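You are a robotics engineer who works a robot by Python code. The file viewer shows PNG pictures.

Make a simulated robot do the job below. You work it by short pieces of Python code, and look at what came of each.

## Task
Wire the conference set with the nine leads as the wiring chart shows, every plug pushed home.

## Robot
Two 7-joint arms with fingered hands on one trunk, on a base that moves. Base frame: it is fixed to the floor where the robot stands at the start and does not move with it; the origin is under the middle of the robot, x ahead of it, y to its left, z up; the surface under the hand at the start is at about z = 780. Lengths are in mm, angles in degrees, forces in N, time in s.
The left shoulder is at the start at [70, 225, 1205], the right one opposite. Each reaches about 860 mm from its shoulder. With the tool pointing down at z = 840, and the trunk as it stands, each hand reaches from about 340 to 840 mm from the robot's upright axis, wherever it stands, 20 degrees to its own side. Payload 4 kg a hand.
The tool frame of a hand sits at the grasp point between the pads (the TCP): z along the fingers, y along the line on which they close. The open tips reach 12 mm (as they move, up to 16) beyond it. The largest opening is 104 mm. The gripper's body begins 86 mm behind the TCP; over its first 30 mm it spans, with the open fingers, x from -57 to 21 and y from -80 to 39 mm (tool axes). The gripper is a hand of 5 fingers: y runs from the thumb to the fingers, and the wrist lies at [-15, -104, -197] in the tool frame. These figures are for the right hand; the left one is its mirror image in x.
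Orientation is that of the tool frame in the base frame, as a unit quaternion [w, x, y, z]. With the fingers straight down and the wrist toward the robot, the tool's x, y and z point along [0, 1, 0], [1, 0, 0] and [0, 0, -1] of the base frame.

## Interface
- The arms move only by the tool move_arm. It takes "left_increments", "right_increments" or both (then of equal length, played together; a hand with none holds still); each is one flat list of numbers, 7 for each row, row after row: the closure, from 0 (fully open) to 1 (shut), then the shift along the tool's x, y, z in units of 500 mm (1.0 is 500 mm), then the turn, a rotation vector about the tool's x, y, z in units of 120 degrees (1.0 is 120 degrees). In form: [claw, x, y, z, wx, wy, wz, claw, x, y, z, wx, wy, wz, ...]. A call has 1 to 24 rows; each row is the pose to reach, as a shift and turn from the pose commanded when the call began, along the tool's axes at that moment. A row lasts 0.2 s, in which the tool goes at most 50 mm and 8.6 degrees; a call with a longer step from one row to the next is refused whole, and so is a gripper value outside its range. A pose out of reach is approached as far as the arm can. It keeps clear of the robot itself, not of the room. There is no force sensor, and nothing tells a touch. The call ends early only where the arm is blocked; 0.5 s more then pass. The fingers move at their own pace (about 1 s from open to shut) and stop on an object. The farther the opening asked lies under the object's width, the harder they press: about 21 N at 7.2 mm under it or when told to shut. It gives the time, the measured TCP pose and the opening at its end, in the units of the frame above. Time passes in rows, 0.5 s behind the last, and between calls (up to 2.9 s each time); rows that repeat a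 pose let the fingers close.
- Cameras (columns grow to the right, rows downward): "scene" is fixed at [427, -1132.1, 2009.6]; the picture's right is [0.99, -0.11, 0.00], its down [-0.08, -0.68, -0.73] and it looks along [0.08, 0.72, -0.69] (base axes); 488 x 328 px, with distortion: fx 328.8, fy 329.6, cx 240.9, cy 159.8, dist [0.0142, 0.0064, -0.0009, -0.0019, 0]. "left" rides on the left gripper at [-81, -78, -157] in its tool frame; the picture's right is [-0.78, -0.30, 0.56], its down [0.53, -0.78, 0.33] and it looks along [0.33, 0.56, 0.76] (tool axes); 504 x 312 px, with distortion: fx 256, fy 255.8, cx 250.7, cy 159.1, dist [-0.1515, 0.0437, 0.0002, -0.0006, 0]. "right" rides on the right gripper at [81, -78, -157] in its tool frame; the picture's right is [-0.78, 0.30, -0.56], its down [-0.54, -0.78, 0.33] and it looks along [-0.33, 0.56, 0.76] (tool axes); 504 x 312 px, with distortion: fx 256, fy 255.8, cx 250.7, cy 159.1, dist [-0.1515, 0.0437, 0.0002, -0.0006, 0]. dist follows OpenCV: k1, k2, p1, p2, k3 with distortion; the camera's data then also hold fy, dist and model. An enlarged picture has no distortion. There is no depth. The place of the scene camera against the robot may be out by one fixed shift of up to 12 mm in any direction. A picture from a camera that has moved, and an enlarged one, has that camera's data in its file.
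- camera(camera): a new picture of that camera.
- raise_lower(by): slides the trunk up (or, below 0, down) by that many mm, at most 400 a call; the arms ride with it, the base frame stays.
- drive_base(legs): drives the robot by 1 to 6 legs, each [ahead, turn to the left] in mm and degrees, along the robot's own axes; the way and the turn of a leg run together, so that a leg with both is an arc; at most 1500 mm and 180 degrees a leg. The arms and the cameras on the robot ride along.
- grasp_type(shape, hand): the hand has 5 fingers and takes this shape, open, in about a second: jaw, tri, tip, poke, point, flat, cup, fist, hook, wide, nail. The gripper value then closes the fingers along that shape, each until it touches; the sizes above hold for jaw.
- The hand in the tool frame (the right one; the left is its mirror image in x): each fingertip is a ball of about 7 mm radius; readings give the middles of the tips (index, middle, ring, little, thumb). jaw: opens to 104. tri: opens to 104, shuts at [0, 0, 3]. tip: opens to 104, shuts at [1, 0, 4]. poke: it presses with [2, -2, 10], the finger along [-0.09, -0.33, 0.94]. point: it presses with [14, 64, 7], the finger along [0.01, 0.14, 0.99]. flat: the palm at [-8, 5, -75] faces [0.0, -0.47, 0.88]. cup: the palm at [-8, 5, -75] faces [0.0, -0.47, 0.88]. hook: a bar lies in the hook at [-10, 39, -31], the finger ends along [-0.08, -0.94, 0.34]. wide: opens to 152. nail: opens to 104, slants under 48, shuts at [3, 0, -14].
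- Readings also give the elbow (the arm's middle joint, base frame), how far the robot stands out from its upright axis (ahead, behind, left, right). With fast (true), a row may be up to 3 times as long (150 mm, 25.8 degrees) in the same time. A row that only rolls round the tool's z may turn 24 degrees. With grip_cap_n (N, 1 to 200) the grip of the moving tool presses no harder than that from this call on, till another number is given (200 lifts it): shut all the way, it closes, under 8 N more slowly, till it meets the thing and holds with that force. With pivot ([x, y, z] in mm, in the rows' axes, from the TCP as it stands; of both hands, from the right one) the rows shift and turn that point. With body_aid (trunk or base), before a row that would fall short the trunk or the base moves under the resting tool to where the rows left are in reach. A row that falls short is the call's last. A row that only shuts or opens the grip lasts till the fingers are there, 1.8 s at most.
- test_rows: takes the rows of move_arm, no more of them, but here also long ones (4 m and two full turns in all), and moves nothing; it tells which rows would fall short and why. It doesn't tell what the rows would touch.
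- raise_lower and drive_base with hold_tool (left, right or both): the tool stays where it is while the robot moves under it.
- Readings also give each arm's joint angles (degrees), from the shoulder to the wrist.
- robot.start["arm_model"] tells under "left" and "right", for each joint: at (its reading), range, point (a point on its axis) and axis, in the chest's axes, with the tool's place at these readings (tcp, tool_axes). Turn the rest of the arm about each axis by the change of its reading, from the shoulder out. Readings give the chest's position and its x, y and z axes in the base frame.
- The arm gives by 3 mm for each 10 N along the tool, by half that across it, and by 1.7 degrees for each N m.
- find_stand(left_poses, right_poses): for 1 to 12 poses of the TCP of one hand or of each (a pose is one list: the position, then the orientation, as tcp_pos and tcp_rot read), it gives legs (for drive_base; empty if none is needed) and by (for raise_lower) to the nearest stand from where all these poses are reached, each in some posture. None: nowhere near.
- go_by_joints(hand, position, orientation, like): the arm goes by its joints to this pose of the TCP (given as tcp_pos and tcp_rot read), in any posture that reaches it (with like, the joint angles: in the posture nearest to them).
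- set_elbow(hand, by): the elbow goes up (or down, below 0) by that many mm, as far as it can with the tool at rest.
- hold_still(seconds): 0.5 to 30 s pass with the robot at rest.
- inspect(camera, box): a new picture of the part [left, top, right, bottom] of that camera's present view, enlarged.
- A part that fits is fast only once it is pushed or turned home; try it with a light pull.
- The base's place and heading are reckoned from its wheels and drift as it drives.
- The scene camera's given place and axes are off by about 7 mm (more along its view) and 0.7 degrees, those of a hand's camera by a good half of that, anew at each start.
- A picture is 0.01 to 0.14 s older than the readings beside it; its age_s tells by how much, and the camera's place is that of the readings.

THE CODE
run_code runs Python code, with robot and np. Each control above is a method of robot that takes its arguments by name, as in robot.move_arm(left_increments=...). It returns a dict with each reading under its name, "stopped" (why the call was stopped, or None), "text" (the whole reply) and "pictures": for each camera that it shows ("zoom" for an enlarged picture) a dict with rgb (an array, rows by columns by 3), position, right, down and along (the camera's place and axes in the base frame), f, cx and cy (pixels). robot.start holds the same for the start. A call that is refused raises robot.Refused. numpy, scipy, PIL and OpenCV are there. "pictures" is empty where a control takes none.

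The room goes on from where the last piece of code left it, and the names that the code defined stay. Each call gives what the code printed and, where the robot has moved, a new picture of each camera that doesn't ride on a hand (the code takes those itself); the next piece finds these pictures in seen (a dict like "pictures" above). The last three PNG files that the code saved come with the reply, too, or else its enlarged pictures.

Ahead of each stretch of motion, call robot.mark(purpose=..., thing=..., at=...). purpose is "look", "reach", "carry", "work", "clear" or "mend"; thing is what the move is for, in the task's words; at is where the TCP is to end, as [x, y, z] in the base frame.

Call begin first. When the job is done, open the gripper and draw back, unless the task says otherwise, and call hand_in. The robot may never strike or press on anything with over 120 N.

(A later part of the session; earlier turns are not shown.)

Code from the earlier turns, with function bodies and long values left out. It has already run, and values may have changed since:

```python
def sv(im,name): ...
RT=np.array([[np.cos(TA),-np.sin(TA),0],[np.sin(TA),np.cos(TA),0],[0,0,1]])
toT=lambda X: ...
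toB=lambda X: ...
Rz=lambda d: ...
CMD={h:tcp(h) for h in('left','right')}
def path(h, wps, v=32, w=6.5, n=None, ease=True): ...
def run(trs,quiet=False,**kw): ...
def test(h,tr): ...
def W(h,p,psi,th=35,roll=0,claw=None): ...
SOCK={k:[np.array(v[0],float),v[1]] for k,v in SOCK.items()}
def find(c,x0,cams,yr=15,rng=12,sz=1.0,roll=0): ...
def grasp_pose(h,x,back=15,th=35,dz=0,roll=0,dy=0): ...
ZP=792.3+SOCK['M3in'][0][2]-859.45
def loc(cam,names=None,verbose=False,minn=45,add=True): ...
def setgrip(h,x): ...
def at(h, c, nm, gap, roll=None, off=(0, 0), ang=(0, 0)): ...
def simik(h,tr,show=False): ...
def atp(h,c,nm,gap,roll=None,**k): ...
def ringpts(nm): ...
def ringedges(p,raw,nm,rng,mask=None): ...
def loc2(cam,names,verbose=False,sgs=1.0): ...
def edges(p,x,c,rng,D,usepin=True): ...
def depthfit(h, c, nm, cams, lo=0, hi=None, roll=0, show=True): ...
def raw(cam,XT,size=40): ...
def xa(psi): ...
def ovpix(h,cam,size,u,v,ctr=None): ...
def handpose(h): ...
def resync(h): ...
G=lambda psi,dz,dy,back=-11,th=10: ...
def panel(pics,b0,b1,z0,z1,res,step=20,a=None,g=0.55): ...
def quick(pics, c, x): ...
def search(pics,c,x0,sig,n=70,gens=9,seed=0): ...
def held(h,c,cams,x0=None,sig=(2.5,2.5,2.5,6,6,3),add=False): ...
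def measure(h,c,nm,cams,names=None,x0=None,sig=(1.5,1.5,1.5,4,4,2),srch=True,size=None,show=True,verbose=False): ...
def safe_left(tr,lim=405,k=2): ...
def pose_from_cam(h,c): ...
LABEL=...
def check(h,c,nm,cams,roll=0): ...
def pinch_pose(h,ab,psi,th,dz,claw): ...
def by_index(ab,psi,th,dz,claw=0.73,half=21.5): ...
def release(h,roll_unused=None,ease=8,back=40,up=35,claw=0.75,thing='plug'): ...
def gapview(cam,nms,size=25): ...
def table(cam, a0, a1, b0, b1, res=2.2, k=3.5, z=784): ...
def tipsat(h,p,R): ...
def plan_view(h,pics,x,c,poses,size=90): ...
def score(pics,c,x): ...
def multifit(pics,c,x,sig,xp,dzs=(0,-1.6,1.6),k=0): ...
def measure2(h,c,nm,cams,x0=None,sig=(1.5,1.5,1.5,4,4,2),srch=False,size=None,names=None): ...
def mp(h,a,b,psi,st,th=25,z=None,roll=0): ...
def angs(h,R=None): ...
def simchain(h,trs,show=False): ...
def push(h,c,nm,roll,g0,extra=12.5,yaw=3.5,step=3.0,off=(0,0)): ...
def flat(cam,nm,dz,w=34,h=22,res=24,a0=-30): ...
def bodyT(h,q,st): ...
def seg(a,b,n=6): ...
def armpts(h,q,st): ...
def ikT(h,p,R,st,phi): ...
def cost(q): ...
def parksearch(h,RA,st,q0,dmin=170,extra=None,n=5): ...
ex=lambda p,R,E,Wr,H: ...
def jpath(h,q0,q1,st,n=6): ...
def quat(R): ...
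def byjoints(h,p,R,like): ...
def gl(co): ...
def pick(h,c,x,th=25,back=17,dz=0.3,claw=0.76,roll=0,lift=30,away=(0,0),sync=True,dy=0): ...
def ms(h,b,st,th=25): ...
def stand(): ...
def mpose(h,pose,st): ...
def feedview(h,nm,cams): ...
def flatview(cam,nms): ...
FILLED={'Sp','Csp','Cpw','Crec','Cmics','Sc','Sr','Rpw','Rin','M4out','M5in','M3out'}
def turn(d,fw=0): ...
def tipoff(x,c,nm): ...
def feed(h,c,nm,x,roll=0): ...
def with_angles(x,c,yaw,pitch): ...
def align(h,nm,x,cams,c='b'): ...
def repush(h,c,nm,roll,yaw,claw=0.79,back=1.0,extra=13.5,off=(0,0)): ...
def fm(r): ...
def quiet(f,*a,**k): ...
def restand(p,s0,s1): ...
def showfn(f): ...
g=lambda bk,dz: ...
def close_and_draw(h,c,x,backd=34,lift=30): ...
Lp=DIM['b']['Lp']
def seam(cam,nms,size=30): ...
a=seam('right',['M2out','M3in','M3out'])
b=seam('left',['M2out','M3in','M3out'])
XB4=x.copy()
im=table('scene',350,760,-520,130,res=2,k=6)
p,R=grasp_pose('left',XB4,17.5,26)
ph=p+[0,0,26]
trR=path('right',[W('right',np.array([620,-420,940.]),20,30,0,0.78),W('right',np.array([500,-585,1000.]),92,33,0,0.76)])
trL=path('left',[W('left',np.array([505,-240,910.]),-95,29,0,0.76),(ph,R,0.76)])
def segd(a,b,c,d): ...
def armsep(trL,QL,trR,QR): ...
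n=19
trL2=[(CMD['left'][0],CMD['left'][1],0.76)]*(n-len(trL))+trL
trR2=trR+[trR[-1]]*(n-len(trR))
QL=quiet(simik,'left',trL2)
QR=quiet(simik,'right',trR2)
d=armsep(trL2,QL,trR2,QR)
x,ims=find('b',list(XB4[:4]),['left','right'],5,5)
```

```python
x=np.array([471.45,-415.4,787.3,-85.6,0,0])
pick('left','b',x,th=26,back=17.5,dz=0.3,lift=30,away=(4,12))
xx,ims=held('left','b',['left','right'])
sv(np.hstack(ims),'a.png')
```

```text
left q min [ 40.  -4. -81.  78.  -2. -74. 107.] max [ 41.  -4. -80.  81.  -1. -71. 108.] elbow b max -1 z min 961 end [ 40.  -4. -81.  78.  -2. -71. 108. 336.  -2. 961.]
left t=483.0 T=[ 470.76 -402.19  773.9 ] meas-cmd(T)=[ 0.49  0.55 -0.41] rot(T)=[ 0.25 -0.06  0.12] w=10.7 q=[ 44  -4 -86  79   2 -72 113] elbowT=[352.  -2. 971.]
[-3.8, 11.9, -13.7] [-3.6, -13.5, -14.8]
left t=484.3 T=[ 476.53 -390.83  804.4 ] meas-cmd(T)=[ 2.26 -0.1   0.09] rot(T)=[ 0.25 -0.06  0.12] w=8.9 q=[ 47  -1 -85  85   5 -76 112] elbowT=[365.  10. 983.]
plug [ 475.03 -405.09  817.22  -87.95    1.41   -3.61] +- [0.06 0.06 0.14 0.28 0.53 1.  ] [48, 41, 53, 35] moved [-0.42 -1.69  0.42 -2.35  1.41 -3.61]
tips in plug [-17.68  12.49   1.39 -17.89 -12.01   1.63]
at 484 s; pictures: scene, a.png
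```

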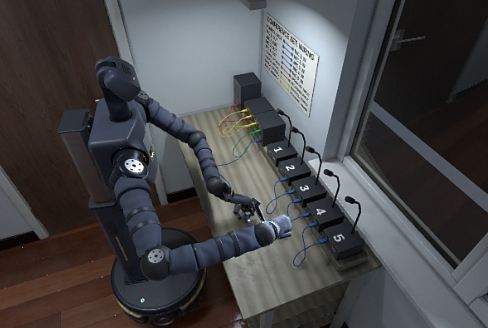

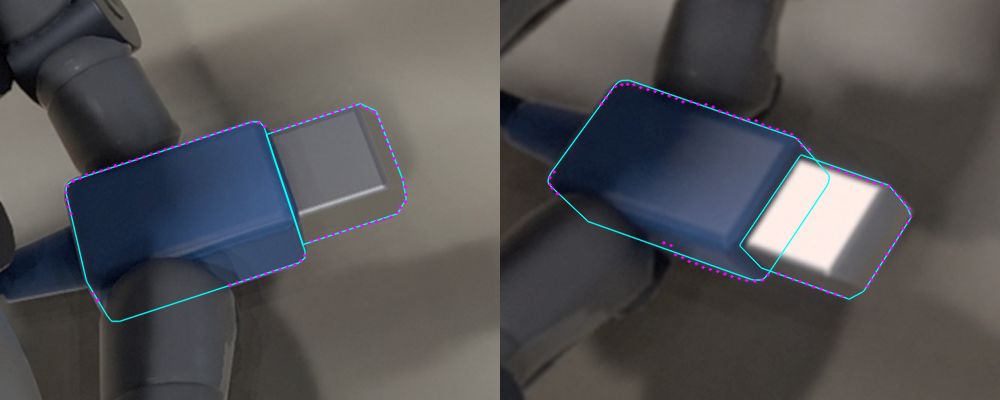

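```python
x=xx.copy(); x[4:]*=0.6; setgrip('left',x)
goal=atp('left','b','M1out',12,0)
tr=path('left',[W('left',np.array([535,-325,880.]),-66,26,0,1.0),W('left',np.array([595,-205,890.]),-26,26,0,1.0),atp('left','b','M1out',45,0),goal])
Q=quiet(simik,'left',tr); print(len(tr),Q[:,:7].min(0).round(),Q[:,:7].max(0).round(),Q[-1].round())
r=quiet(test,'left',tr+[atp('left','b','M1out',-26,0,ang=(5,0))]); print(r['text'][:200])
t2=path('right',[W('right',np.array([545,-465,990.]),98,33,0,0.76)],n=len(tr)-6)
t2=[(CMD['right'][0],CMD['right'][1],0.76)]*6+t2
Q2=quiet(simik,'right',t2); print(quiet(test,'right',t2)['text'][:22]); print(armsep(tr,Q,t2,Q2).round())
print(toT(goal[0]), angs('left',goal[1]))
```

```text
18 [  47.   -2.  -84.   53.    2. -118.  112.] [ 55.   5. -61.  93.   6. -78. 151.] [  55.   -2.  -62.   53.    4. -110.  149.  402.    2. 1030.  587. -247. 1010.]
every row is in reach
left fingertips at the last pose, as now bent (base frame): [[724.0, 51.0, 857.0], [701.0, 26.0, 893.0], [685.0, 18.0, 891.0], [674.0, 12.0, 890.0], [731.0, 27.0, 857.0]]
every row is in reach

[211. 212. 218. 227. 236. 246. 254. 258. 260. 264. 268. 270. 268. 260. 247. 233. 227. 223.]
[ 679.74 -131.81  841.84] [ 2.4 25.2  2.2]
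at 484 s; pictures: scene
```

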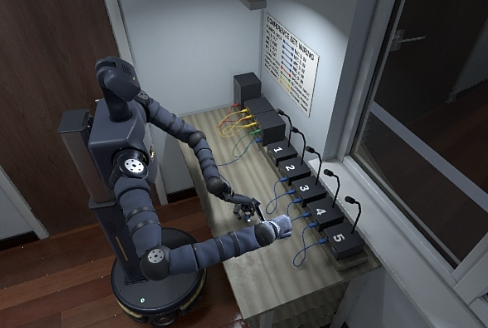

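```python
tr=path('left',[W('left',np.array([535,-325,880.]),-66,26,0,1.0),W('left',np.array([600,-205,888.]),-30,26,0,1.0),atp('left','b','M1out',38,0,ang=(-8,0)),goal])
Q=quiet(simik,'left',tr); print(len(tr),Q[:,:7].min(0).round(),Q[:,:7].max(0).round())
r=quiet(test,'left',tr+[atp('left','b','M1out',2,0,ang=(6,0)),atp('left','b','M1out',-26,0,ang=(11,0))]); print(r['text'][:200])
assert quiet(test,'left',tr)['text'].startswith('every')
t2=path('right',[W('right',np.array([545,-465,990.]),98,33,0,0.76)],n=len(tr)-6)
t2=[(CMD['right'][0],CMD['right'][1],0.76)]*6+t2
robot.mark(purpose='carry',thing='blue lead to MIC 1 OUT',at=[float(v) for v in goal[0]])
run({'left':tr,'right':t2})
x=measure2('left','b','M1out',['left','right','scene'],srch=True,sig=(2,2,2,5,4,2))
print(x)
```

```text
17 [  47.   -2.  -84.   53.    3. -114.  112.] [ 55.   8. -61.  93.   6. -78. 149.]
left hand would fall short: row 19 (row 19: the arm is stretched; short by 7.0 mm and 1.0 degrees; the last pose is in reach with the trunk moved by -50.0 mm; with body_aid the robot looks for a place
left t=488.2 T=[ 680.53 -132.07  843.4 ] meas-cmd(T)=[ 0.79 -0.27  1.56] rot(T)=[ 0.46 -0.07 -0.1 ] w=8.6 q=[  55   -3  -59   52    1 -110  148] elbowT=[ 401.    0. 1028.]
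right t=488.2 T=[ 544.33 -463.68  990.7 ] meas-cmd(T)=[-0.67  1.32  0.7 ] rot(T)=[-0.31  0.24 -0.46] w=23.8 q=[ 64  63 -66  94 103 -49  13] elbowT=[ 158. -675. 1146.]
starts [(145, np.float64(855.3)), (140, np.float64(855.1)), (142, np.float64(855.5))]
all: plug [ 693.44 -133.7   855.33    1.09   -3.43    1.1 ] +- [0.07 0.2  0.35] tip [-12.88  -1.41  -0.01] edges [48, 41, 0, 28, 12, 34] rings [4, 5, 7] moved [-0.85 -1.66  0.79  1.09 -3.43  1.1 ]
  tips in plug [-16.09  11.91   0.36 -16.94 -12.56   1.46]
[ 693.44 -133.7   855.33    1.09   -3.43    1.1 ]
at 488 s; pictures: scene, a.png
```

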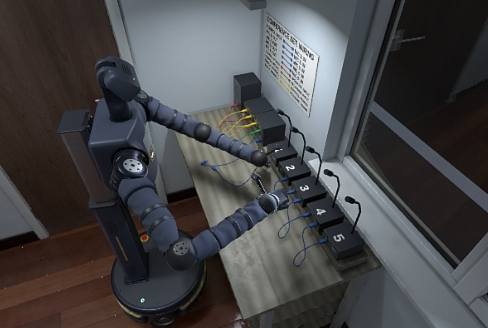

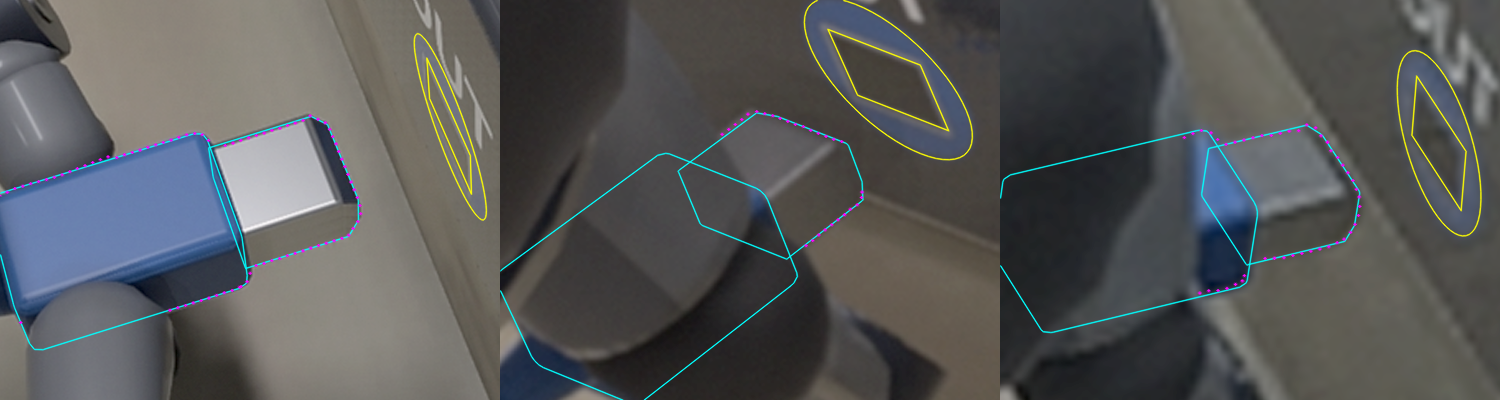

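```python
x2=x.copy(); x2[3]=0.5; x2[4]=-1.4; x2[5]=0.6; x2[2]=855.2
setgrip('left',x2)
r=quiet(test,'left',[atp('left','b','M1out',2,0),atp('left','b','M1out',-12,0),atp('left','b','M1out',-26,0,ang=(5,0))]); print(r['text'][:200])
r=quiet(test,'left',[atp('left','b','M1out',2,0),atp('left','b','M1out',-12,0),atp('left','b','M1out',-30,0,ang=(7,0))]); print(r['text'][:200])
x=align('left','M1out',x2,['left','right','scene'])
print(x)
```

```text
every row is in reach
left fingertips at the last pose, as now bent (base frame): [[724.0, 52.0, 856.0], [701.0, 28.0, 891.0], [685.0, 20.0, 889.0], [673.0, 15.0, 888.0], [731.0, 28.0, 856.0]]
every row is in reach
left fingertips at the last pose, as now bent (base frame): [[728.0, 53.0, 856.0], [705.0, 28.0, 891.0], [689.0, 19.0, 889.0], [678.0, 13.0, 888.0], [736.0, 29.0, 856.0]]
left t=489.0 T=[ 692.96 -130.9   841.9 ] meas-cmd(T)=[ 2.23 -0.77  1.07] rot(T)=[ 0.52  0.09 -0.15] w=8.6 q=[  57   -2  -63   50    5 -108  150] elbowT=[ 405.    2. 1037.]
starts [(147, np.float64(854.8)), (143, np.float64(854.6)), (149, np.float64(855.1))]
all: plug [ 704.5  -131.96  855.09    0.35   -1.97    0.88] +- [0.07 0.18 0.31] tip [-1.8   0.16  0.09] edges [48, 41, 0, 34, 13, 34] rings [3, 5, 7] moved [ 0.41  0.08  0.55  0.35 -1.97  0.88]
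  tips in plug [-15.    11.23  -0.54 -15.77 -13.24   0.64]
left t=490.2 T=[ 698.42 -131.31  841.9 ] meas-cmd(T)=[-1.61 -1.05  2.11] rot(T)=[0.21 0.25 0.36] w=8.6 q=[  57   -2  -63   50    4 -106  151] elbowT=[ 406.    1. 1034.]
[ 704.5  -131.96  855.09    0.35   -1.97    0.88]
at 490 s; pictures: scene, a.png, b.png
```

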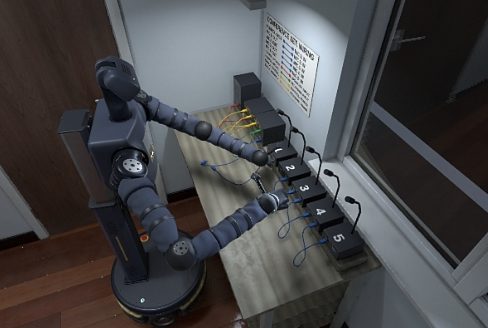

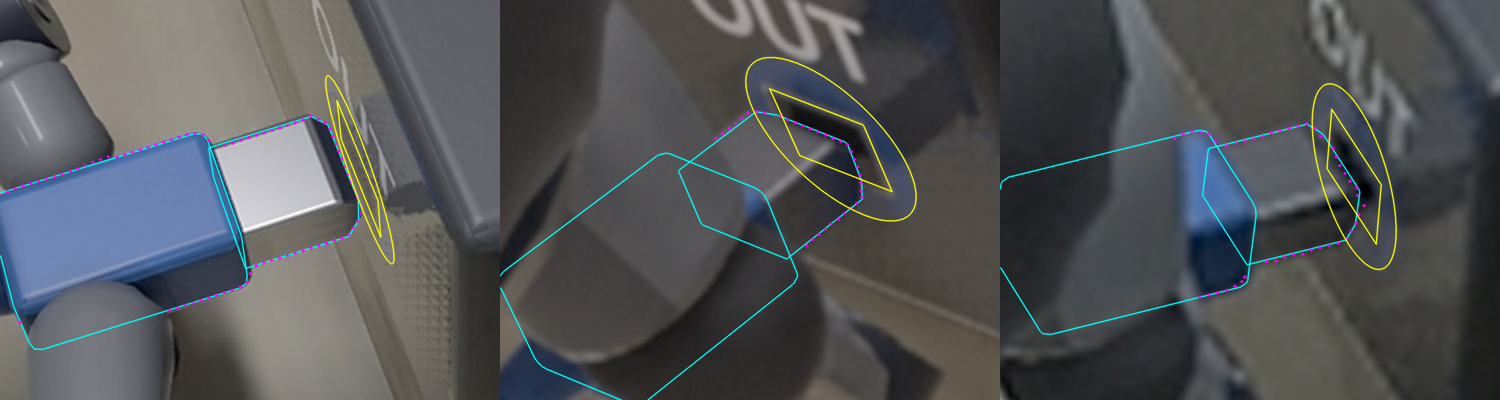

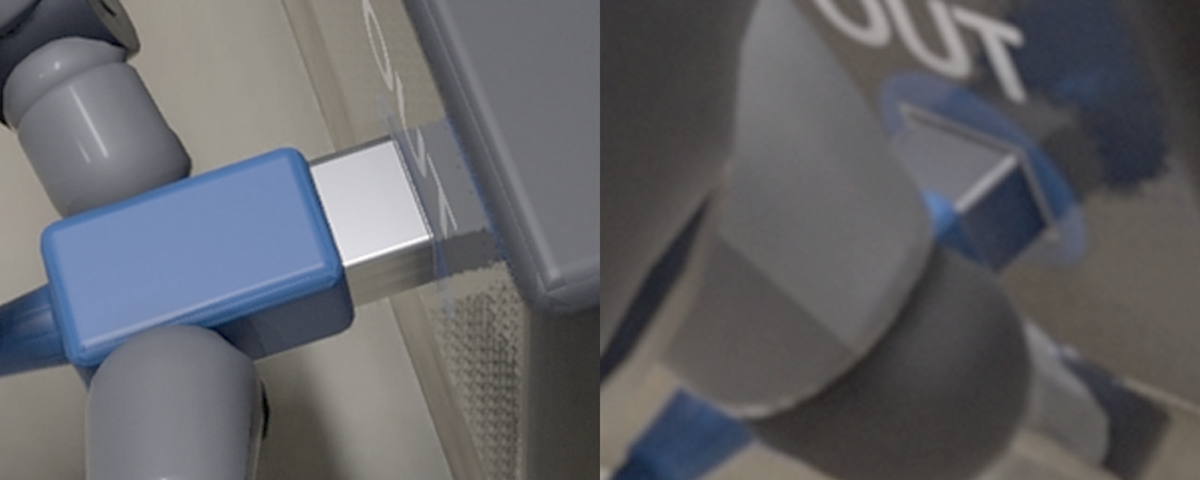

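```python
r=quiet(test,'left',[atp('left','b','M1out',-12,0),atp('left','b','M1out',-27,0,ang=(5,0))]); print(r['text'][:30])
assert r['text'].startswith('every')
push('left','b','M1out',0,-7,extra=13,yaw=5)
check('left','b','M1out',['left','right'])
```

```text
every row is in reach
left fin
left t=491.9 T=[ 714.41 -131.22  841.5 ] meas-cmd(T)=[-4.92  0.21  1.71] rot(T)=[ 0.64 -0.01  0.15] w=9.7 q=[  65   -6  -75   35   20 -101  157] elbowT=[ 416.  -24. 1071.]
M1out gap face-panel -0.04 +- 0.10 lat [-1.17 -0.85] ang [ 0.52  1.21 -0.79] [36, 0, 13, 0]
at 492 s; pictures: scene, a.png
```

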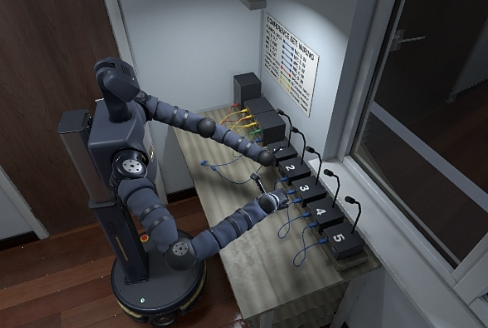

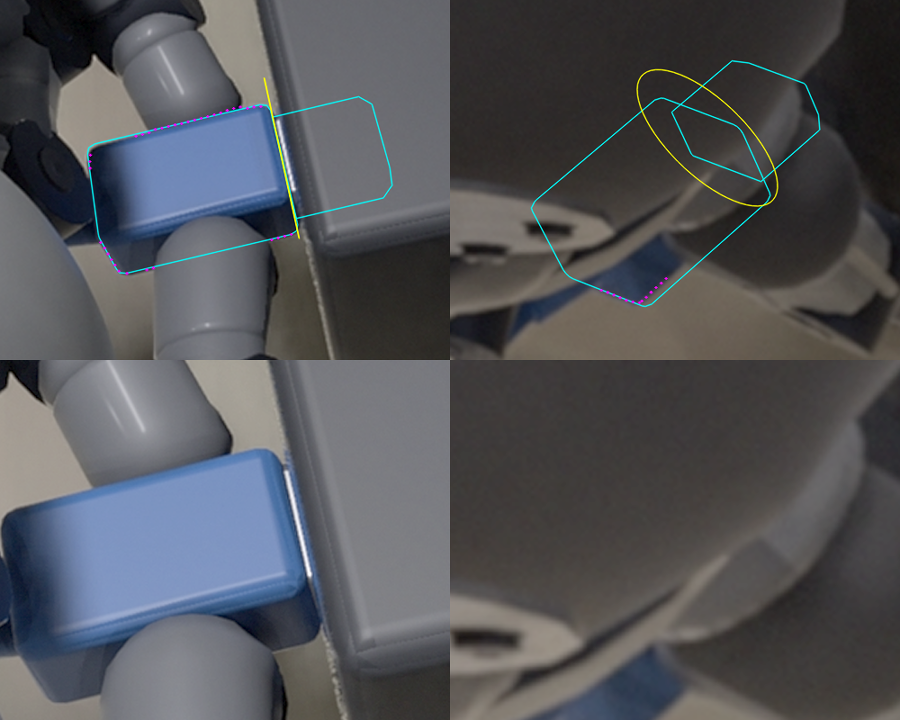

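```python
def second_press(h,nm,ease=5,back=0.5,extra=13.5,yaw=5.5,off=(0,0)):
    s=1 if h=='left' else -1
    p0,R0=CMD[h][0].copy(),CMD[h][1].copy()
    p1,R1=at(h,'b',nm,-Lp+back,0,off=off)
    pe=p0-toB(np.array([ease,0,0.]))
    tr=[(pe,R0,1.0),(pe,R0,0.8),(p1,R1,0.8),(p1,R1,1.0)]+[atp(h,'b',nm,-Lp+back-extra*k,0,off=off,ang=(s*yaw*min(1,k*1.25),0)) for k in (0.2,0.4,0.6,0.8,1)]
    r=quiet(test,h,tr); print(r['text'][:120])
    if not r['text'].startswith('every'): return
    robot.mark(purpose='mend',thing='blue lead plug in '+LABEL[nm],at=[float(v) for v in p1])
    return run({h:tr},grip_cap_n=200)
_=second_press('left','M1out')
check('left','b','M1out',['left','right'])
```

```text
every row is in reach
left fingertips at the last pose, as now bent (base frame): [[724.0, 53.0, 854.0], [699.0, 28.0, 8
left t=495.8 T=[ 714.41 -131.22  841.8 ] meas-cmd(T)=[-4.92  0.32  2.01] rot(T)=[0.38 0.33 0.3 ] w=9.7 q=[  66   -7  -79   33   24 -100  158] elbowT=[ 418.  -31. 1080.]
M1out gap face-panel 0.12 +- 0.10 lat [-0.59 -0.21] ang [ 0.7   0.68 -0.7 ] [49, 0, 12, 0]
at 496 s; pictures: scene, a.png
```

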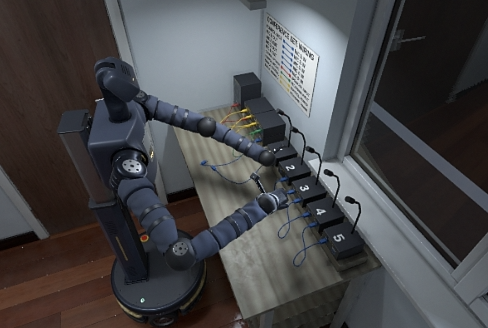

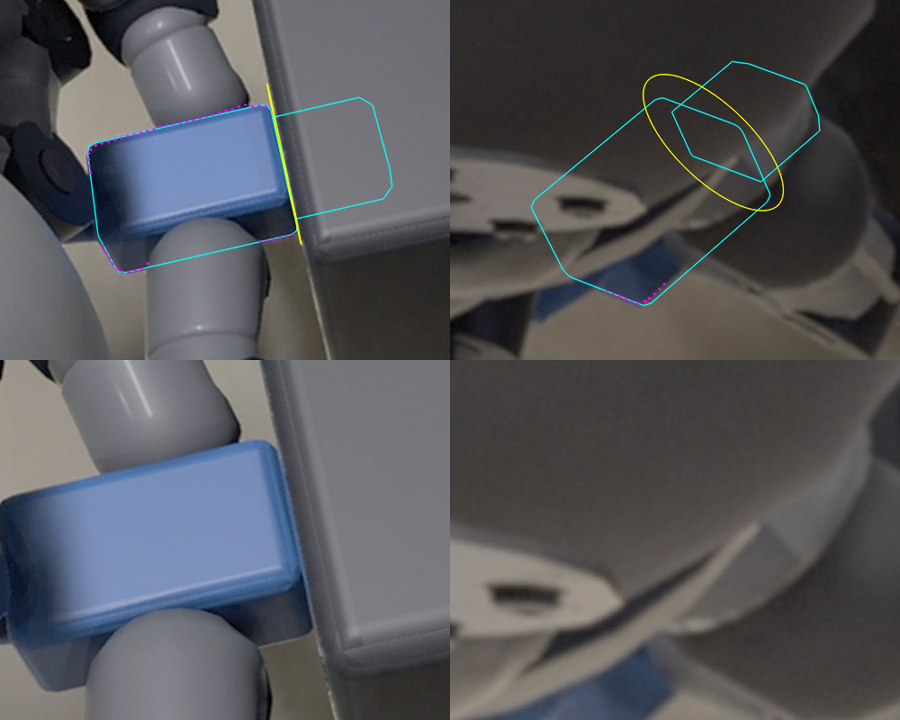

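```python
release('left',ease=5.5,back=28,up=24,claw=0.77,thing='blue plug in MIC 1 OUT')
FILLED.add('M1out')
flatview('left',['M1out','M2out'])
a=seam('left',['M1out','M2out','Cmics']); b=seam('right',['M1out','M2out','Cmics'])
im=np.vstack([a,b]); im=(255*(im/255.)**0.7).astype(np.uint8); sv(im,'a.png')
im=table('scene',330,760,-330,160,res=2,k=6); sv(im,'c.png')
```

```text
left t=498.3 T=[ 686.71 -131.63  865.9 ] meas-cmd(T)=[0.89 2.   2.2 ] rot(T)=[0.53 0.07 0.11] w=24.7 q=[  66    0  -80   52   26 -110  163] elbowT=[ 429.    6. 1074.]
at 498 s; pictures: scene, b.png, a.png, c.png
```

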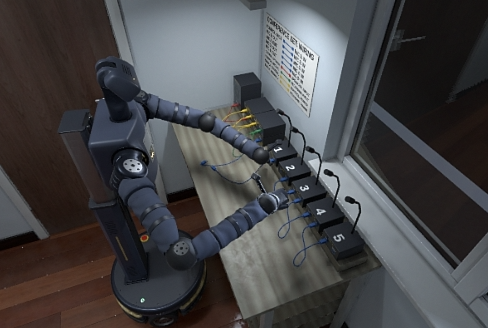

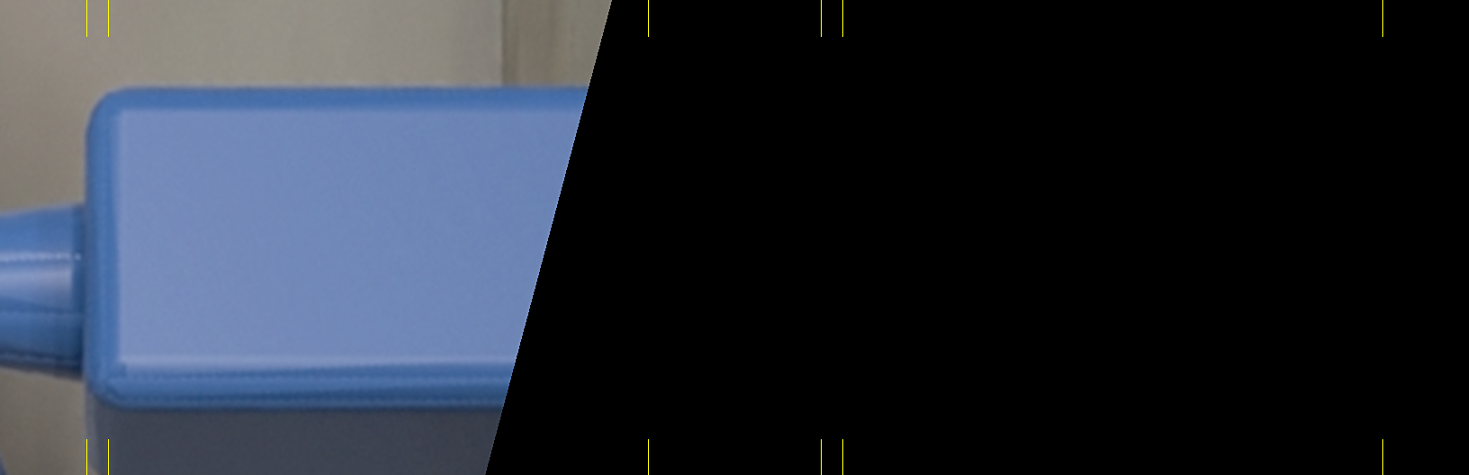

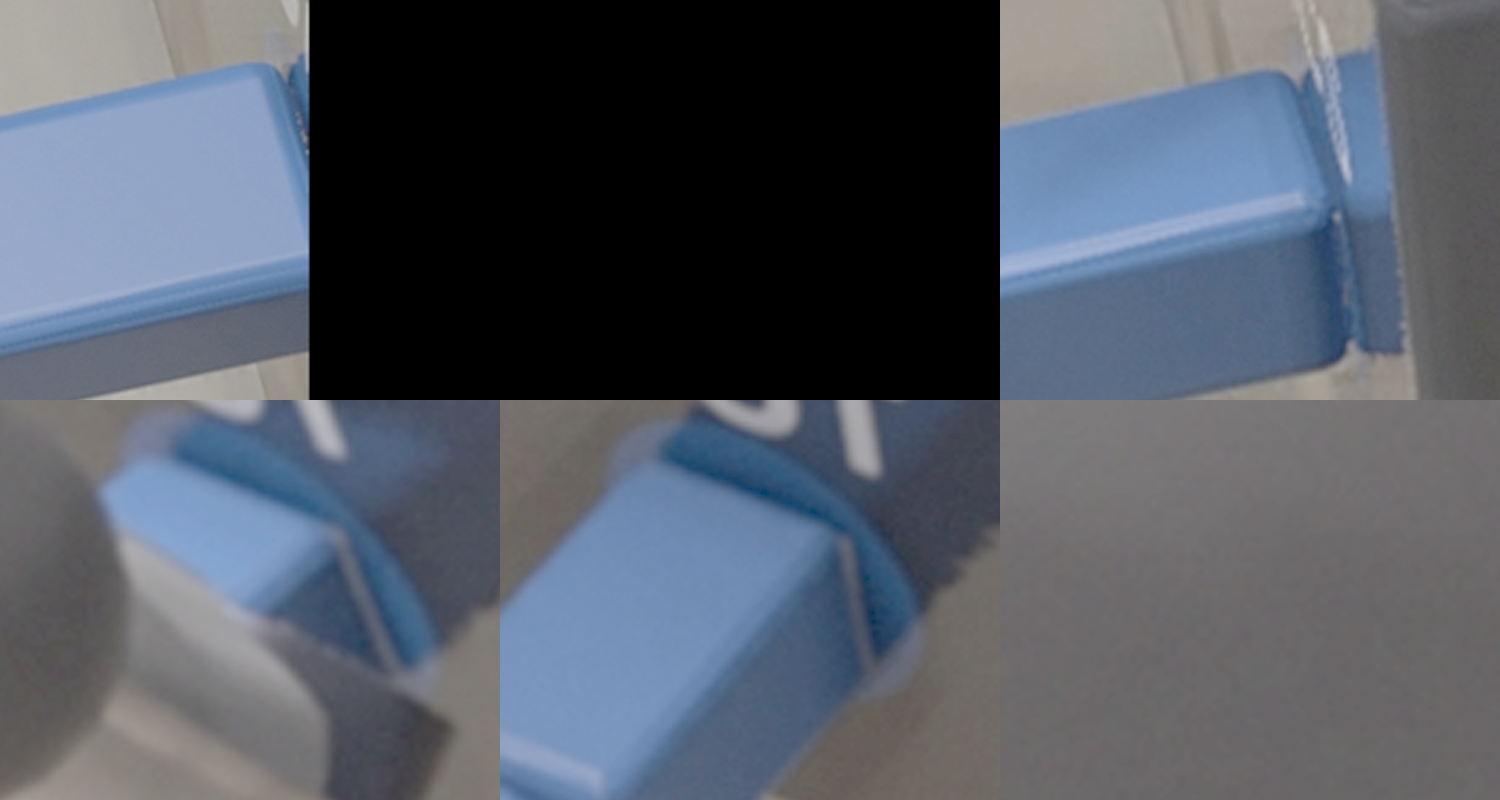

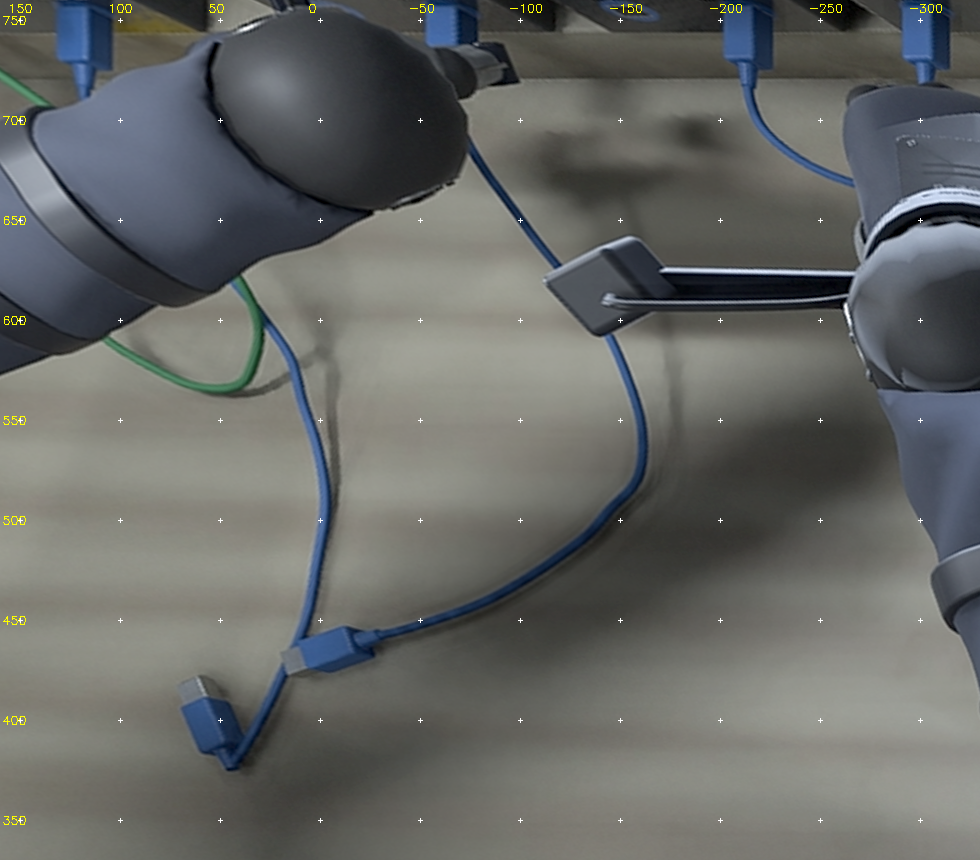

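```python
s0=stand(); print(np.round(s0,1))
for hd in (12,14,16,18,20):
    s=(s0[0],s0[1],hd,1209)
    print(hd,'B4L',fm(mp('right',436,-15,105,s)),'M2in',fm(ms('right',-216,s,th=27)),'B5L',fm(mp('right',392,45,27,s)),'M1in',[fm(ms('right',-76,s,th=t)) for t in (24,27,30)])
s1=(s0[0],s0[1],17,1209)
for (pn,psin) in (((490,240,1060),-90),((490,240,1130),-90),((500,220,1180),-90),((500,220,1000),-80),((510,200,1000),-50)):
    p=restand(pn,s1,s0); psi=psin+(s0[2]-s1[2])
    tr=path('left',[W('left',np.array([640,-110,930.]),-22,29,0,0.76),W('left',p,psi,33,0,0.76)])
    Q=quiet(simik,'left',tr)
    print(pn,psin,'now',p.round(),round(psi),len(tr),'q',Q[-1,:7].round(),'elbow now',Q[-1,7:10].round(),'new',restand(Q[-1,7:10],s0,s1).round(), quiet(test,'left',tr)['text'][:22])
```

```text
[  27.7 -130.7  -10.  1207.4]
12 B4L   33 M2in    7 B5L    4 M1in ['  --', '   2', '   7']
14 B4L   32 M2in    6 B5L    5 M1in ['   7', '   8', '   8']
16 B4L   30 M2in    5 B5L    6 M1in ['   7', '   6', '   7']
18 B4L   29 M2in    5 B5L    8 M1in ['   6', '   5', '   6']
20 B4L   28 M2in    4 B5L    8 M1in ['   5', '   4', '   4']
(490, 240, 1060) -90 now [ 608.  -10. 1060.] -117 22 q [ 91.  67. -90. 101. 110. -47.  21.] elbow now [ 332.  345. 1211.] new [  83.  431. 1211.] every row is in reach

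(490, 240, 1130) -90 now [ 608.  -10. 1130.] -117 22 q [ 95.  66. -82.  99. 111. -56.  25.] elbow now [ 337.  340. 1224.] new [  90.  429. 1224.] every row is in reach

(500, 220, 1180) -90 now [ 608.  -32. 1180.] -117 22 q [ 98.  61. -78.  97. 109. -62.  30.] elbow now [ 356.  324. 1237.] new [ 114.  423. 1237.] every row is in reach

(500, 220, 1000) -80 now [ 608.  -32. 1000.] -107 20 q [  92.   66. -102.  107.   89.  -33.   45.] elbow now [ 338.  340. 1209.] new [  90.  430. 1209.] every row is in reach

(510, 200, 1000) -50 now [ 608.  -55. 1000.] -77 15 q [ 87.  61. -96. 121.  42. -55. 111.] elbow now [ 359.  322. 1195.] new [ 117.  423. 1195.] every row is in reach
at 498 s; pictures: scene
```

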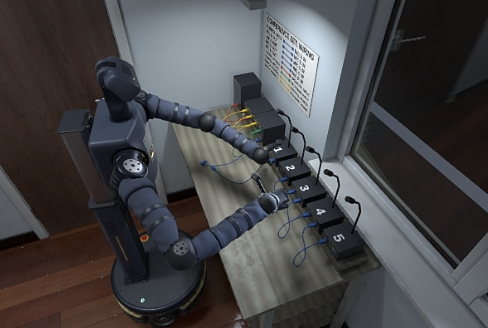

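```python
s1=(s0[0],s0[1],15,1209)
for pn in ((520,220,1120),(550,170,1180),(560,120,1250)):
  for psin in (15,-5,-25):
    for th in (55,72):
        p=restand(pn,s1,s0); psi=psin+(s0[2]-s1[2])
        tr=path('left',[W('left',np.array([645,-115,930.]),-10,32,0,0.76),W('left',p,psi,th,0,0.76)])
        Q=quiet(simik,'left',tr)
        print(pn,psin,th,'now',p.round(),round(psi),len(tr),'q',Q[-1,:7].round(),'q6min',Q[:,5].min().round(),'elbow new',restand(Q[-1,7:10],s0,s1).round(),'wrist',restand(Q[-1,10:13],s0,s1).round(), quiet(test,'left',tr)['text'][:12])
```

```text
(520, 220, 1120) 15 55 now [ 622.  -21. 1120.] -10 12 q [  85.   38.  -82.  122.   28. -125.  169.] q6min -126.0 elbow new [ 252.  355. 1187.] wrist [ 383.   75. 1221.] left hand wo
(520, 220, 1120) 15 72 now [ 622.  -21. 1120.] -10 12 q [  61.   35.  -66.  126.  -11. -124.  157.] q6min -127.0 elbow new [ 232.  337. 1077.] wrist [ 361.   69. 1167.] left hand wo
(520, 220, 1120) -5 55 now [ 622.  -21. 1120.] -30 12 q [  87.   51.  -84.  130.   28. -102.  159.] q6min -115.0 elbow new [ 187.  399. 1199.] wrist [ 341.  131. 1221.] every row is
(520, 220, 1120) -5 72 now [ 622.  -21. 1120.] -30 12 q [ 64.  52. -70. 134.   1. -99. 161.] q6min -116.0 elbow new [ 163.  397. 1118.] wrist [ 319.  133. 1167.] every row is
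(520, 220, 1120) -25 55 now [ 622.  -21. 1120.] -50 12 q [ 86.  65. -82. 132.  31. -73. 143.] q6min -115.0 elbow new [ 113.  426. 1199.] wrist [ 322.  197. 1221.] every row is
(520, 220, 1120) -25 72 now [ 622.  -21. 1120.] -50 14 q [ 70.  69. -77. 134.   7. -64. 161.] q6min -115.0 elbow new [  85.  429. 1164.] wrist [ 302.  207. 1167.] every row is
(550, 170, 1180) 15 55 now [ 628.  -79. 1180.] -10 13 q [ 101.   27.  -89.  112.   43. -124.  175.] q6min -125.0 elbow new [ 290.  310. 1265.] wrist [ 413.   25. 1281.] left hand wo
(550, 170, 1180) 15 72 now [ 628.  -79. 1180.] -10 13 q [  77.   26.  -73.  118.    1. -130.  161.] q6min -130.0 elbow new [ 294.  303. 1147.] wrist [ 391.   19. 1227.] left hand wo
(550, 170, 1180) -5 55 now [ 628.  -79. 1180.] -30 13 q [ 101.   40.  -87.  123.   39. -106.  161.] q6min -115.0 elbow new [ 240.  361. 1258.] wrist [ 371.   81. 1281.] every row is
(550, 170, 1180) -5 72 now [ 628.  -79. 1180.] -30 13 q [  79.   41.  -74.  129.   10. -107.  161.] q6min -116.0 elbow new [ 236.  365. 1164.] wrist [ 349.   83. 1227.] every row is
(550, 170, 1180) -25 55 now [ 628.  -79. 1180.] -50 13 q [ 94.  52. -79. 126.  39. -84. 143.] q6min -115.0 elbow new [ 182.  401. 1226.] wrist [ 352.  147. 1281.] every row is
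(550, 170, 1180) -25 72 now [ 628.  -79. 1180.] -50 14 q [ 80.  56. -74. 131.  18. -76. 156.] q6min -115.0 elbow new [ 159.  410. 1178.] wrist [ 332.  157. 1227.] every row is
(560, 120, 1250) 15 55 now [ 616. -128. 1250.] -10 15 q [ 121.   17.  -99.  103.   64. -117.  180.] q6min -124.0 elbow new [ 284.  252. 1371.] wrist [ 423.  -25. 1351.] left hand wo
(560, 120, 1250) 15 72 now [ 616. -128. 1250.] -10 15 q [  94.   17.  -77.  110.   17. -134.  166.] q6min -134.0 elbow new [ 326.  264. 1232.] wrist [ 401.  -31. 1297.] left hand wo
(560, 120, 1250) -5 55 now [ 616. -128. 1250.] -30 15 q [ 115.   30.  -90.  114.   52. -107.  164.] q6min -116.0 elbow new [ 259.  316. 1331.] wrist [ 381.   31. 1351.] every row is
(560, 120, 1250) -5 72 now [ 616. -128. 1250.] -30 15 q [  95.   31.  -78.  123.   23. -114.  164.] q6min -119.0 elbow new [ 280.  327. 1238.] wrist [ 359.   33. 1297.] every row is
(560, 120, 1250) -25 55 now [ 616. -128. 1250.] -50 15 q [104.  41. -78. 120.  48. -91. 143.] q6min -115.0 elbow new [ 227.  367. 1274.] wrist [ 362.   97. 1351.] every row is
(560, 120, 1250) -25 72 now [ 616. -128. 1250.] -50 15 q [ 90.  45. -72. 128.  28. -87. 153.] q6min -115.0 elbow new [ 219.  380. 1216.] wrist [ 342.  107. 1297.] every row is
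at 498 s; pictures: scene
```

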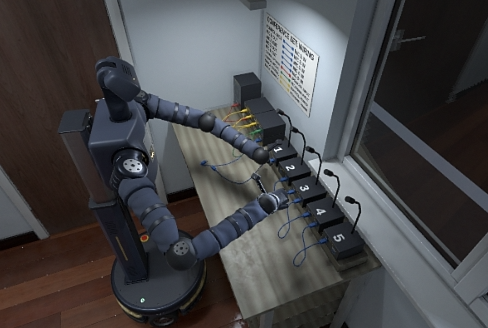

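```python
for zc in (1207,1170,1130):
    print('chest',zc)
    for hd in (-4,0,3,6,9,12,15,18):
        s=(s0[0],s0[1],hd,zc)
        print('  ',hd,'B4L',fm(mp('right',436,-15,105,s)),'M2in',fm(ms('right',-216,s,th=27)),'B5L',[fm(mp('right',392,45,27,s,th=t)) for t in (21,26,31)],'M1in',[fm(ms('right',-76,s,th=t)) for t in (23,27,31)])
showfn(ms); showfn(mpose)
```

```text
chest 1207
   -4 B4L   36 M2in    8 B5L ['  --', '  --', '  --'] M1in ['  --', '  --', '  --']
   0 B4L   40 M2in   13 B5L ['  --', '  --', '   2'] M1in ['  --', '  --', '  --']
   3 B4L   39 M2in   11 B5L ['  --', '   2', '   3'] M1in ['  --', '  --', '  --']
   6 B4L   37 M2in   10 B5L ['  --', '  --', '   2'] M1in ['  --', '  --', '  --']
   9 B4L   35 M2in    8 B5L ['  --', '  --', '   2'] M1in ['  --', '  --', '  --']
   12 B4L   33 M2in    7 B5L ['   2', '   4', '   4'] M1in ['  --', '   3', '   9']
   15 B4L   31 M2in    5 B5L ['   4', '   6', '   5'] M1in ['   8', '   7', '   8']
   18 B4L   29 M2in    4 B5L ['   7', '   8', '   7'] M1in ['   6', '   5', '   6']
chest 1170
   -4 B4L   37 M2in   12 B5L ['  --', '  --', '  --'] M1in ['  --', '  --', '  --']
   0 B4L   36 M2in   11 B5L ['  --', '  --', '  --'] M1in ['  --', '  --', '  --']
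   3 B4L   34 M2in    9 B5L ['  --', '  --', '  --'] M1in ['  --', '  --', '  --']
   6 B4L   32 M2in    8 B5L ['  --', '  --', '  --'] M1in ['  --', '  --', '  --']
   9 B4L   29 M2in    6 B5L ['  --', '   2', '   2'] M1in ['  --', '  --', '   5']
   12 B4L   27 M2in    5 B5L ['   3', '   3', '   3'] M1in ['   8', '   7', '   5']
   15 B4L   25 M2in    3 B5L ['   5', '   5', '   4'] M1in ['   6', '   5', '   3']
   18 B4L   23 M2in    2 B5L ['   6', '   5', '   3'] M1in ['   4', '   3', '  --']
chest 1130
   -4 B4L   34 M2in   12 B5L ['  --', '  --', '  --'] M1in ['  --', '  --', '  --']
   0 B4L   31 M2in   10 B5L ['  --', '  --', '  --'] M1in ['  --', '  --', '  --']
   3 B4L   29 M2in    8 B5L ['  --', '  --', '  --'] M1in ['  --', '  --', '  --']
   6 B4L   27 M2in    6 B5L ['  --', '  --', '  --'] M1in ['  --', '  --', '  --']
   9 B4L   25 M2in    5 B5L ['  --', '   2', '  --'] M1in ['   3', '   6', '   4']
   12 B4L   22 M2in    3 B5L ['   3', '   2', '  --'] M1in ['   6', '   4', '   2']
   15 B4L   20 M2in    2 B5L ['   3', '   2', '  --'] M1in ['   5', '   3', '  --']
   18 B4L   18 M2in   -- B5L ['   2', '  --', '  --'] M1in ['   3', '  --', '  --']

1: 
2: h 'left' compare_op pop_jump_i 1 jump_forwa -1 ->s 
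3: (672, 0) 714 4.5 s * build_tupl2 build_tupl2 get_iter a ps swap build_list0 swap get_iter for_iter unpack_seq ->a, ps mp h, a b, ps st 854.4 th ('z', 'th') call7 list_appen jump_backw end_for ->m ->a ->ps None m contains_o pop_jump_i None return_val min m call1 return_val 
None: swap 
3: swap ->ps ->a reraise

1: marg h toT pose 0 binary_sub call1 RT T pose 1 binary_sub @ st call4 return_val
at 498 s; pictures: none, as the robot has not moved
```

```python
def emul(tr,s1):
    s0=stand(); d=s0[2]-s1[2]; out=[]
    for p,R,c in tr:
        q=restand(toT(p),s1,s0); q[2]+=s0[3]-s1[3]
        out.append((toB(q),RT@Rz(d)@RT.T@R,c))
    return out
def seqfor(xp,nm,th=26,dy=0):
    p,R=grasp_pose('right',xp,17.5,th)
    S=SOCK[nm][0]
    def ins(gap,yaw):
        xs=np.array([S[0]-Lp-gap,S[1],S[2],yaw,0,0]); pp,RR=grasp_pose('right',xs,17.5,th); return (pp+[0,0,S[2]-ZP-0.7],RR,1.0)
    return [(p+[0,0,26],R,0.76),(p,R,0.76),(p+[0,0,30],R,1.0)],[ins(14,dy+3),ins(2,dy),ins(-7,dy),ins(-16,dy-2),ins(-27,dy-5.5)]
x5=np.array([408,53,787,27,0,0.]); x4=np.array([431,2,787,105,0,0.])
for hd in (12,14,16,18,20):
  for zc in (1207,):
    for dy in (-5,0,5):
        a,b=seqfor(x5,'M1in',27,dy)
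        mid=[W('right',np.array([540,-10,890.]),16,27,0,1.0)]
        tr=emul(a+mid+b,(s0[0],s0[1],hd,zc))
        t=quiet(test,'right',tr)['text'].split('\n')[0]
        print(hd,zc,dy,t[:230])
```

```text
12 1207 -5 right hand would fall short: row 1, 2, 3, 4, 5, 6, 7, 8, 9 (row 1: the arm would meet the robot's body; short by 46.0 mm and 10.0 degrees; the last pose is in reach with the trunk moved by -150.0 mm; with body_aid the robot looks 
12 1207 0 right hand would fall short: row 1, 2, 3, 4, 5, 6, 7, 8, 9 (row 1: the arm would meet the robot's body; short by 46.0 mm and 10.0 degrees; the last pose is in reach with the trunk moved by -150.0 mm; with body_aid the robot looks 
12 1207 5 right hand would fall short: row 1, 2, 3, 4, 5, 6, 7, 8, 9 (row 1: the arm would meet the robot's body; short by 46.0 mm and 10.0 degrees; the last pose is in reach with the trunk moved by -150.0 mm; with body_aid the robot looks 
14 1207 -5 right hand would fall short: row 1, 2, 3, 4, 5, 6, 7, 8, 9 (row 1: the arm would meet the robot's body; short by 41.0 mm and 10.0 degrees; the last pose is in reach with the trunk moved by -150.0 mm; with body_aid the robot looks 
14 1207 0 right hand would fall short: row 1, 2, 3, 4, 5, 6, 7, 8, 9 (row 1: the arm would meet the robot's body; short by 41.0 mm and 10.0 degrees; the last pose is in reach with the trunk moved by -150.0 mm; with body_aid the robot looks 
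14 1207 5 right hand would fall short: row 1, 2, 3, 4, 5, 6, 7, 8, 9 (row 1: the arm would meet the robot's body; short by 41.0 mm and 10.0 degrees; the last pose is in reach with the trunk moved by -150.0 mm; with body_aid the robot looks 
16 1207 -5 right hand would fall short: row 1, 2, 3, 4, 5, 6, 7, 8, 9 (row 1: the arm would meet the robot's body; short by 37.0 mm and 9.0 degrees; the last pose is in reach with the trunk moved by -100.0 mm; with body_aid the robot looks f
16 1207 0 right hand would fall short: row 1, 2, 3, 4, 5, 6, 7, 8, 9 (row 1: the arm would meet the robot's body; short by 37.0 mm and 9.0 degrees; the last pose is in reach with the trunk moved by -150.0 mm; with body_aid the robot looks f
16 1207 5 right hand would fall short: row 1, 2, 3, 4, 5, 6, 7, 8, 9 (row 1: the arm would meet the robot's body; short by 37.0 mm and 9.0 degrees; the last pose is in reach with the trunk moved by -150.0 mm; with body_aid the robot looks f
18 1207 -5 right hand would fall short: row 1, 2, 3, 4, 5, 6, 7, 8, 9 (row 1: the arm would meet the robot's body; short by 35.0 mm and 9.0 degrees; the last pose is in reach with the trunk moved by -100.0 mm; with body_aid the robot looks f
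18 1207 0 right hand would fall short: row 1, 2, 3, 4, 5, 6, 7, 8, 9 (row 1: the arm would meet the robot's body; short by 35.0 mm and 9.0 degrees; the last pose is in reach with the trunk moved by -150.0 mm; with body_aid the robot looks f
18 1207 5 right hand would fall short: row 1, 2, 3, 4, 5, 6, 7, 8, 9 (row 1: the arm would meet the robot's body; short by 35.0 mm and 9.0 degrees; the last pose is in reach with the trunk moved by -150.0 mm; with body_aid the robot looks f
20 1207 -5 right hand would fall short: row 1, 2, 3, 4, 5, 6, 7, 8, 9 (row 1: the arm would meet the robot's body; short by 31.0 mm and 8.0 degrees; the last pose is in reach with the trunk moved by -200.0 mm; with body_aid the robot looks f
20 1207 0 right hand would fall short: row 1, 2, 3, 4, 5, 6, 7, 8, 9 (row 1: the arm would meet the robot's body; short by 31.0 mm and 8.0 degrees; the last pose is in reach with the trunk moved by -100.0 mm; with body_aid the robot looks f
20 1207 5 right hand would fall short: row 1, 2, 3, 4, 5, 6, 7, 8, 9 (row 1: the arm would meet the robot's body; short by 31.0 mm and 8.0 degrees; the last pose is in reach with the trunk moved by -100.0 mm; with body_aid the robot looks f
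at 498 s; pictures: scene
```

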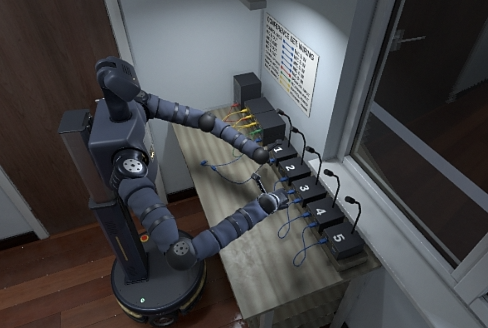

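```python
pl=np.array([600,-170,1290.])
tr=path('left',[W('left',np.array([640,-122,918.]),-12,30,0,0.76),W('left',np.array([605,-140,1080.]),-32,46,0,0.76),W('left',pl,-50,68,0,0.76)])
Q=quiet(simik,'left',tr); print(len(tr),Q[:,:7].min(0).round(),Q[:,:7].max(0).round(),Q[-1].round())
s1=(s0[0],s0[1],18,1209); print('elbow at +18',restand(Q[-1,7:10],s0,s1).round())
cams=np.array([toT(p+R@np.array([-81,-78,-157.])) for p,R,c in tr]); print(cams.round()[:12])
t=quiet(test,'left',tr)['text']; print(t[:22])
```

```text
17 [  65.    3.  -90.   58.   27. -114.  154.] [103.  36. -76. 123.  39. -93. 165.] [ 103.   36.  -76.  122.   39.  -93.  154.  432.  207. 1277.  399.  -93. 1350.]
elbow at +18 [ 226.  357. 1277.]
[[ 681. -213. 1044.]
 [ 660. -208. 1057.]
 [ 634. -202. 1075.]
 [ 614. -196. 1097.]
 [ 592. -190. 1121.]
 [ 571. -186. 1150.]
 [ 551. -184. 1180.]
 [ 534. -181. 1210.]
 [ 519. -177. 1239.]
 [ 509. -172. 1267.]
 [ 500. -166. 1294.]
 [ 491. -160. 1320.]]
every row is in reach
at 498 s; pictures: scene
```

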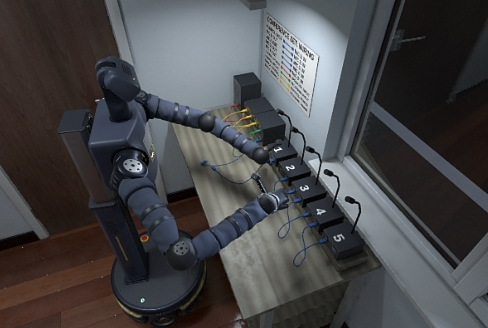

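```python
robot.mark(purpose='clear',thing='blue plug in MIC 1 OUT',at=[float(v) for v in toB(pl)])
run({'left':tr})
s0=stand()
def tryseq(xp,nm,s1,dy,th=27):
    a,b=seqfor(xp,nm,th,dy)
    S=SOCK[nm][0]
    mid=[W('right',np.array([560,(S[1]+xp[1])/2,890.]),xp[3]*0.45,th,0,1.0)]
    t=quiet(test,'right',emul(a+mid+b,s1))['text'].split('\n')[0]
    return 'ok' if t.startswith('every') else t[28:125]
for hd in (12,15,18,21):
    for dy in (-5,0,5):
        s1=(s0[0],s0[1],hd,s0[3])
        print(hd,dy,'M1in',tryseq(x5,'M1in',s1,dy),'| M2in',tryseq(x4,'M2in',s1,dy))
```

```text
left t=502.1 T=[ 602.21 -174.75 1291.6 ] meas-cmd(T)=[ 2.21 -4.75  1.6 ] rot(T)=[0.68 0.12 0.02] w=24.7 q=[ 96  33 -67 121  35 -97 148] elbowT=[ 445.  192. 1243.]
12 -5 M1in  row 1, 2, 3, 4, 5, 6, 7, 8, 9 (row 1: the arm would meet the robot's body; short by 46.0 mm and  | M2in ok
12 0 M1in  row 1, 2, 3, 4, 5, 9 (row 1: the arm would meet the robot's body; short by 46.0 mm and 10.0 degr | M2in ok
12 5 M1in  row 1, 2, 3, 4, 5 (row 1: the arm would meet the robot's body; short by 46.0 mm and 10.0 degrees | M2in ok
15 -5 M1in  row 1, 2, 3, 4, 5, 6, 7, 8, 9 (row 1: the arm would meet the robot's body; short by 39.0 mm and  | M2in ok
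15 0 M1in  row 1, 2, 3, 4, 5 (row 1: the arm would meet the robot's body; short by 39.0 mm and 9.0 degrees; | M2in ok
15 5 M1in  row 1, 2, 3, 4, 5 (row 1: the arm would meet the robot's body; short by 39.0 mm and 9.0 degrees; | M2in ok
18 -5 M1in  row 1, 2, 3, 4, 5, 6, 7, 8, 9 (row 1: the arm would meet the robot's body; short by 35.0 mm and  | M2in ok
18 0 M1in  row 1, 2, 3, 4, 5 (row 1: the arm would meet the robot's body; short by 35.0 mm and 9.0 degrees; | M2in ok
18 5 M1in  row 1, 2, 3, 4, 5 (row 1: the arm would meet the robot's body; short by 35.0 mm and 9.0 degrees; | M2in ok
21 -5 M1in  row 1, 2, 3, 4, 5, 6, 7, 8, 9 (row 1: the arm would meet the robot's body; short by 29.0 mm and  | M2in ok
21 0 M1in  row 1, 2, 3, 4, 5 (row 1: the arm would meet the robot's body; short by 29.0 mm and 8.0 degrees; | M2in ok
21 5 M1in  row 1, 2, 3, 4, 5 (row 1: the arm would meet the robot's body; short by 29.0 mm and 8.0 degrees; | M2in ok
at 502 s; pictures: scene
```

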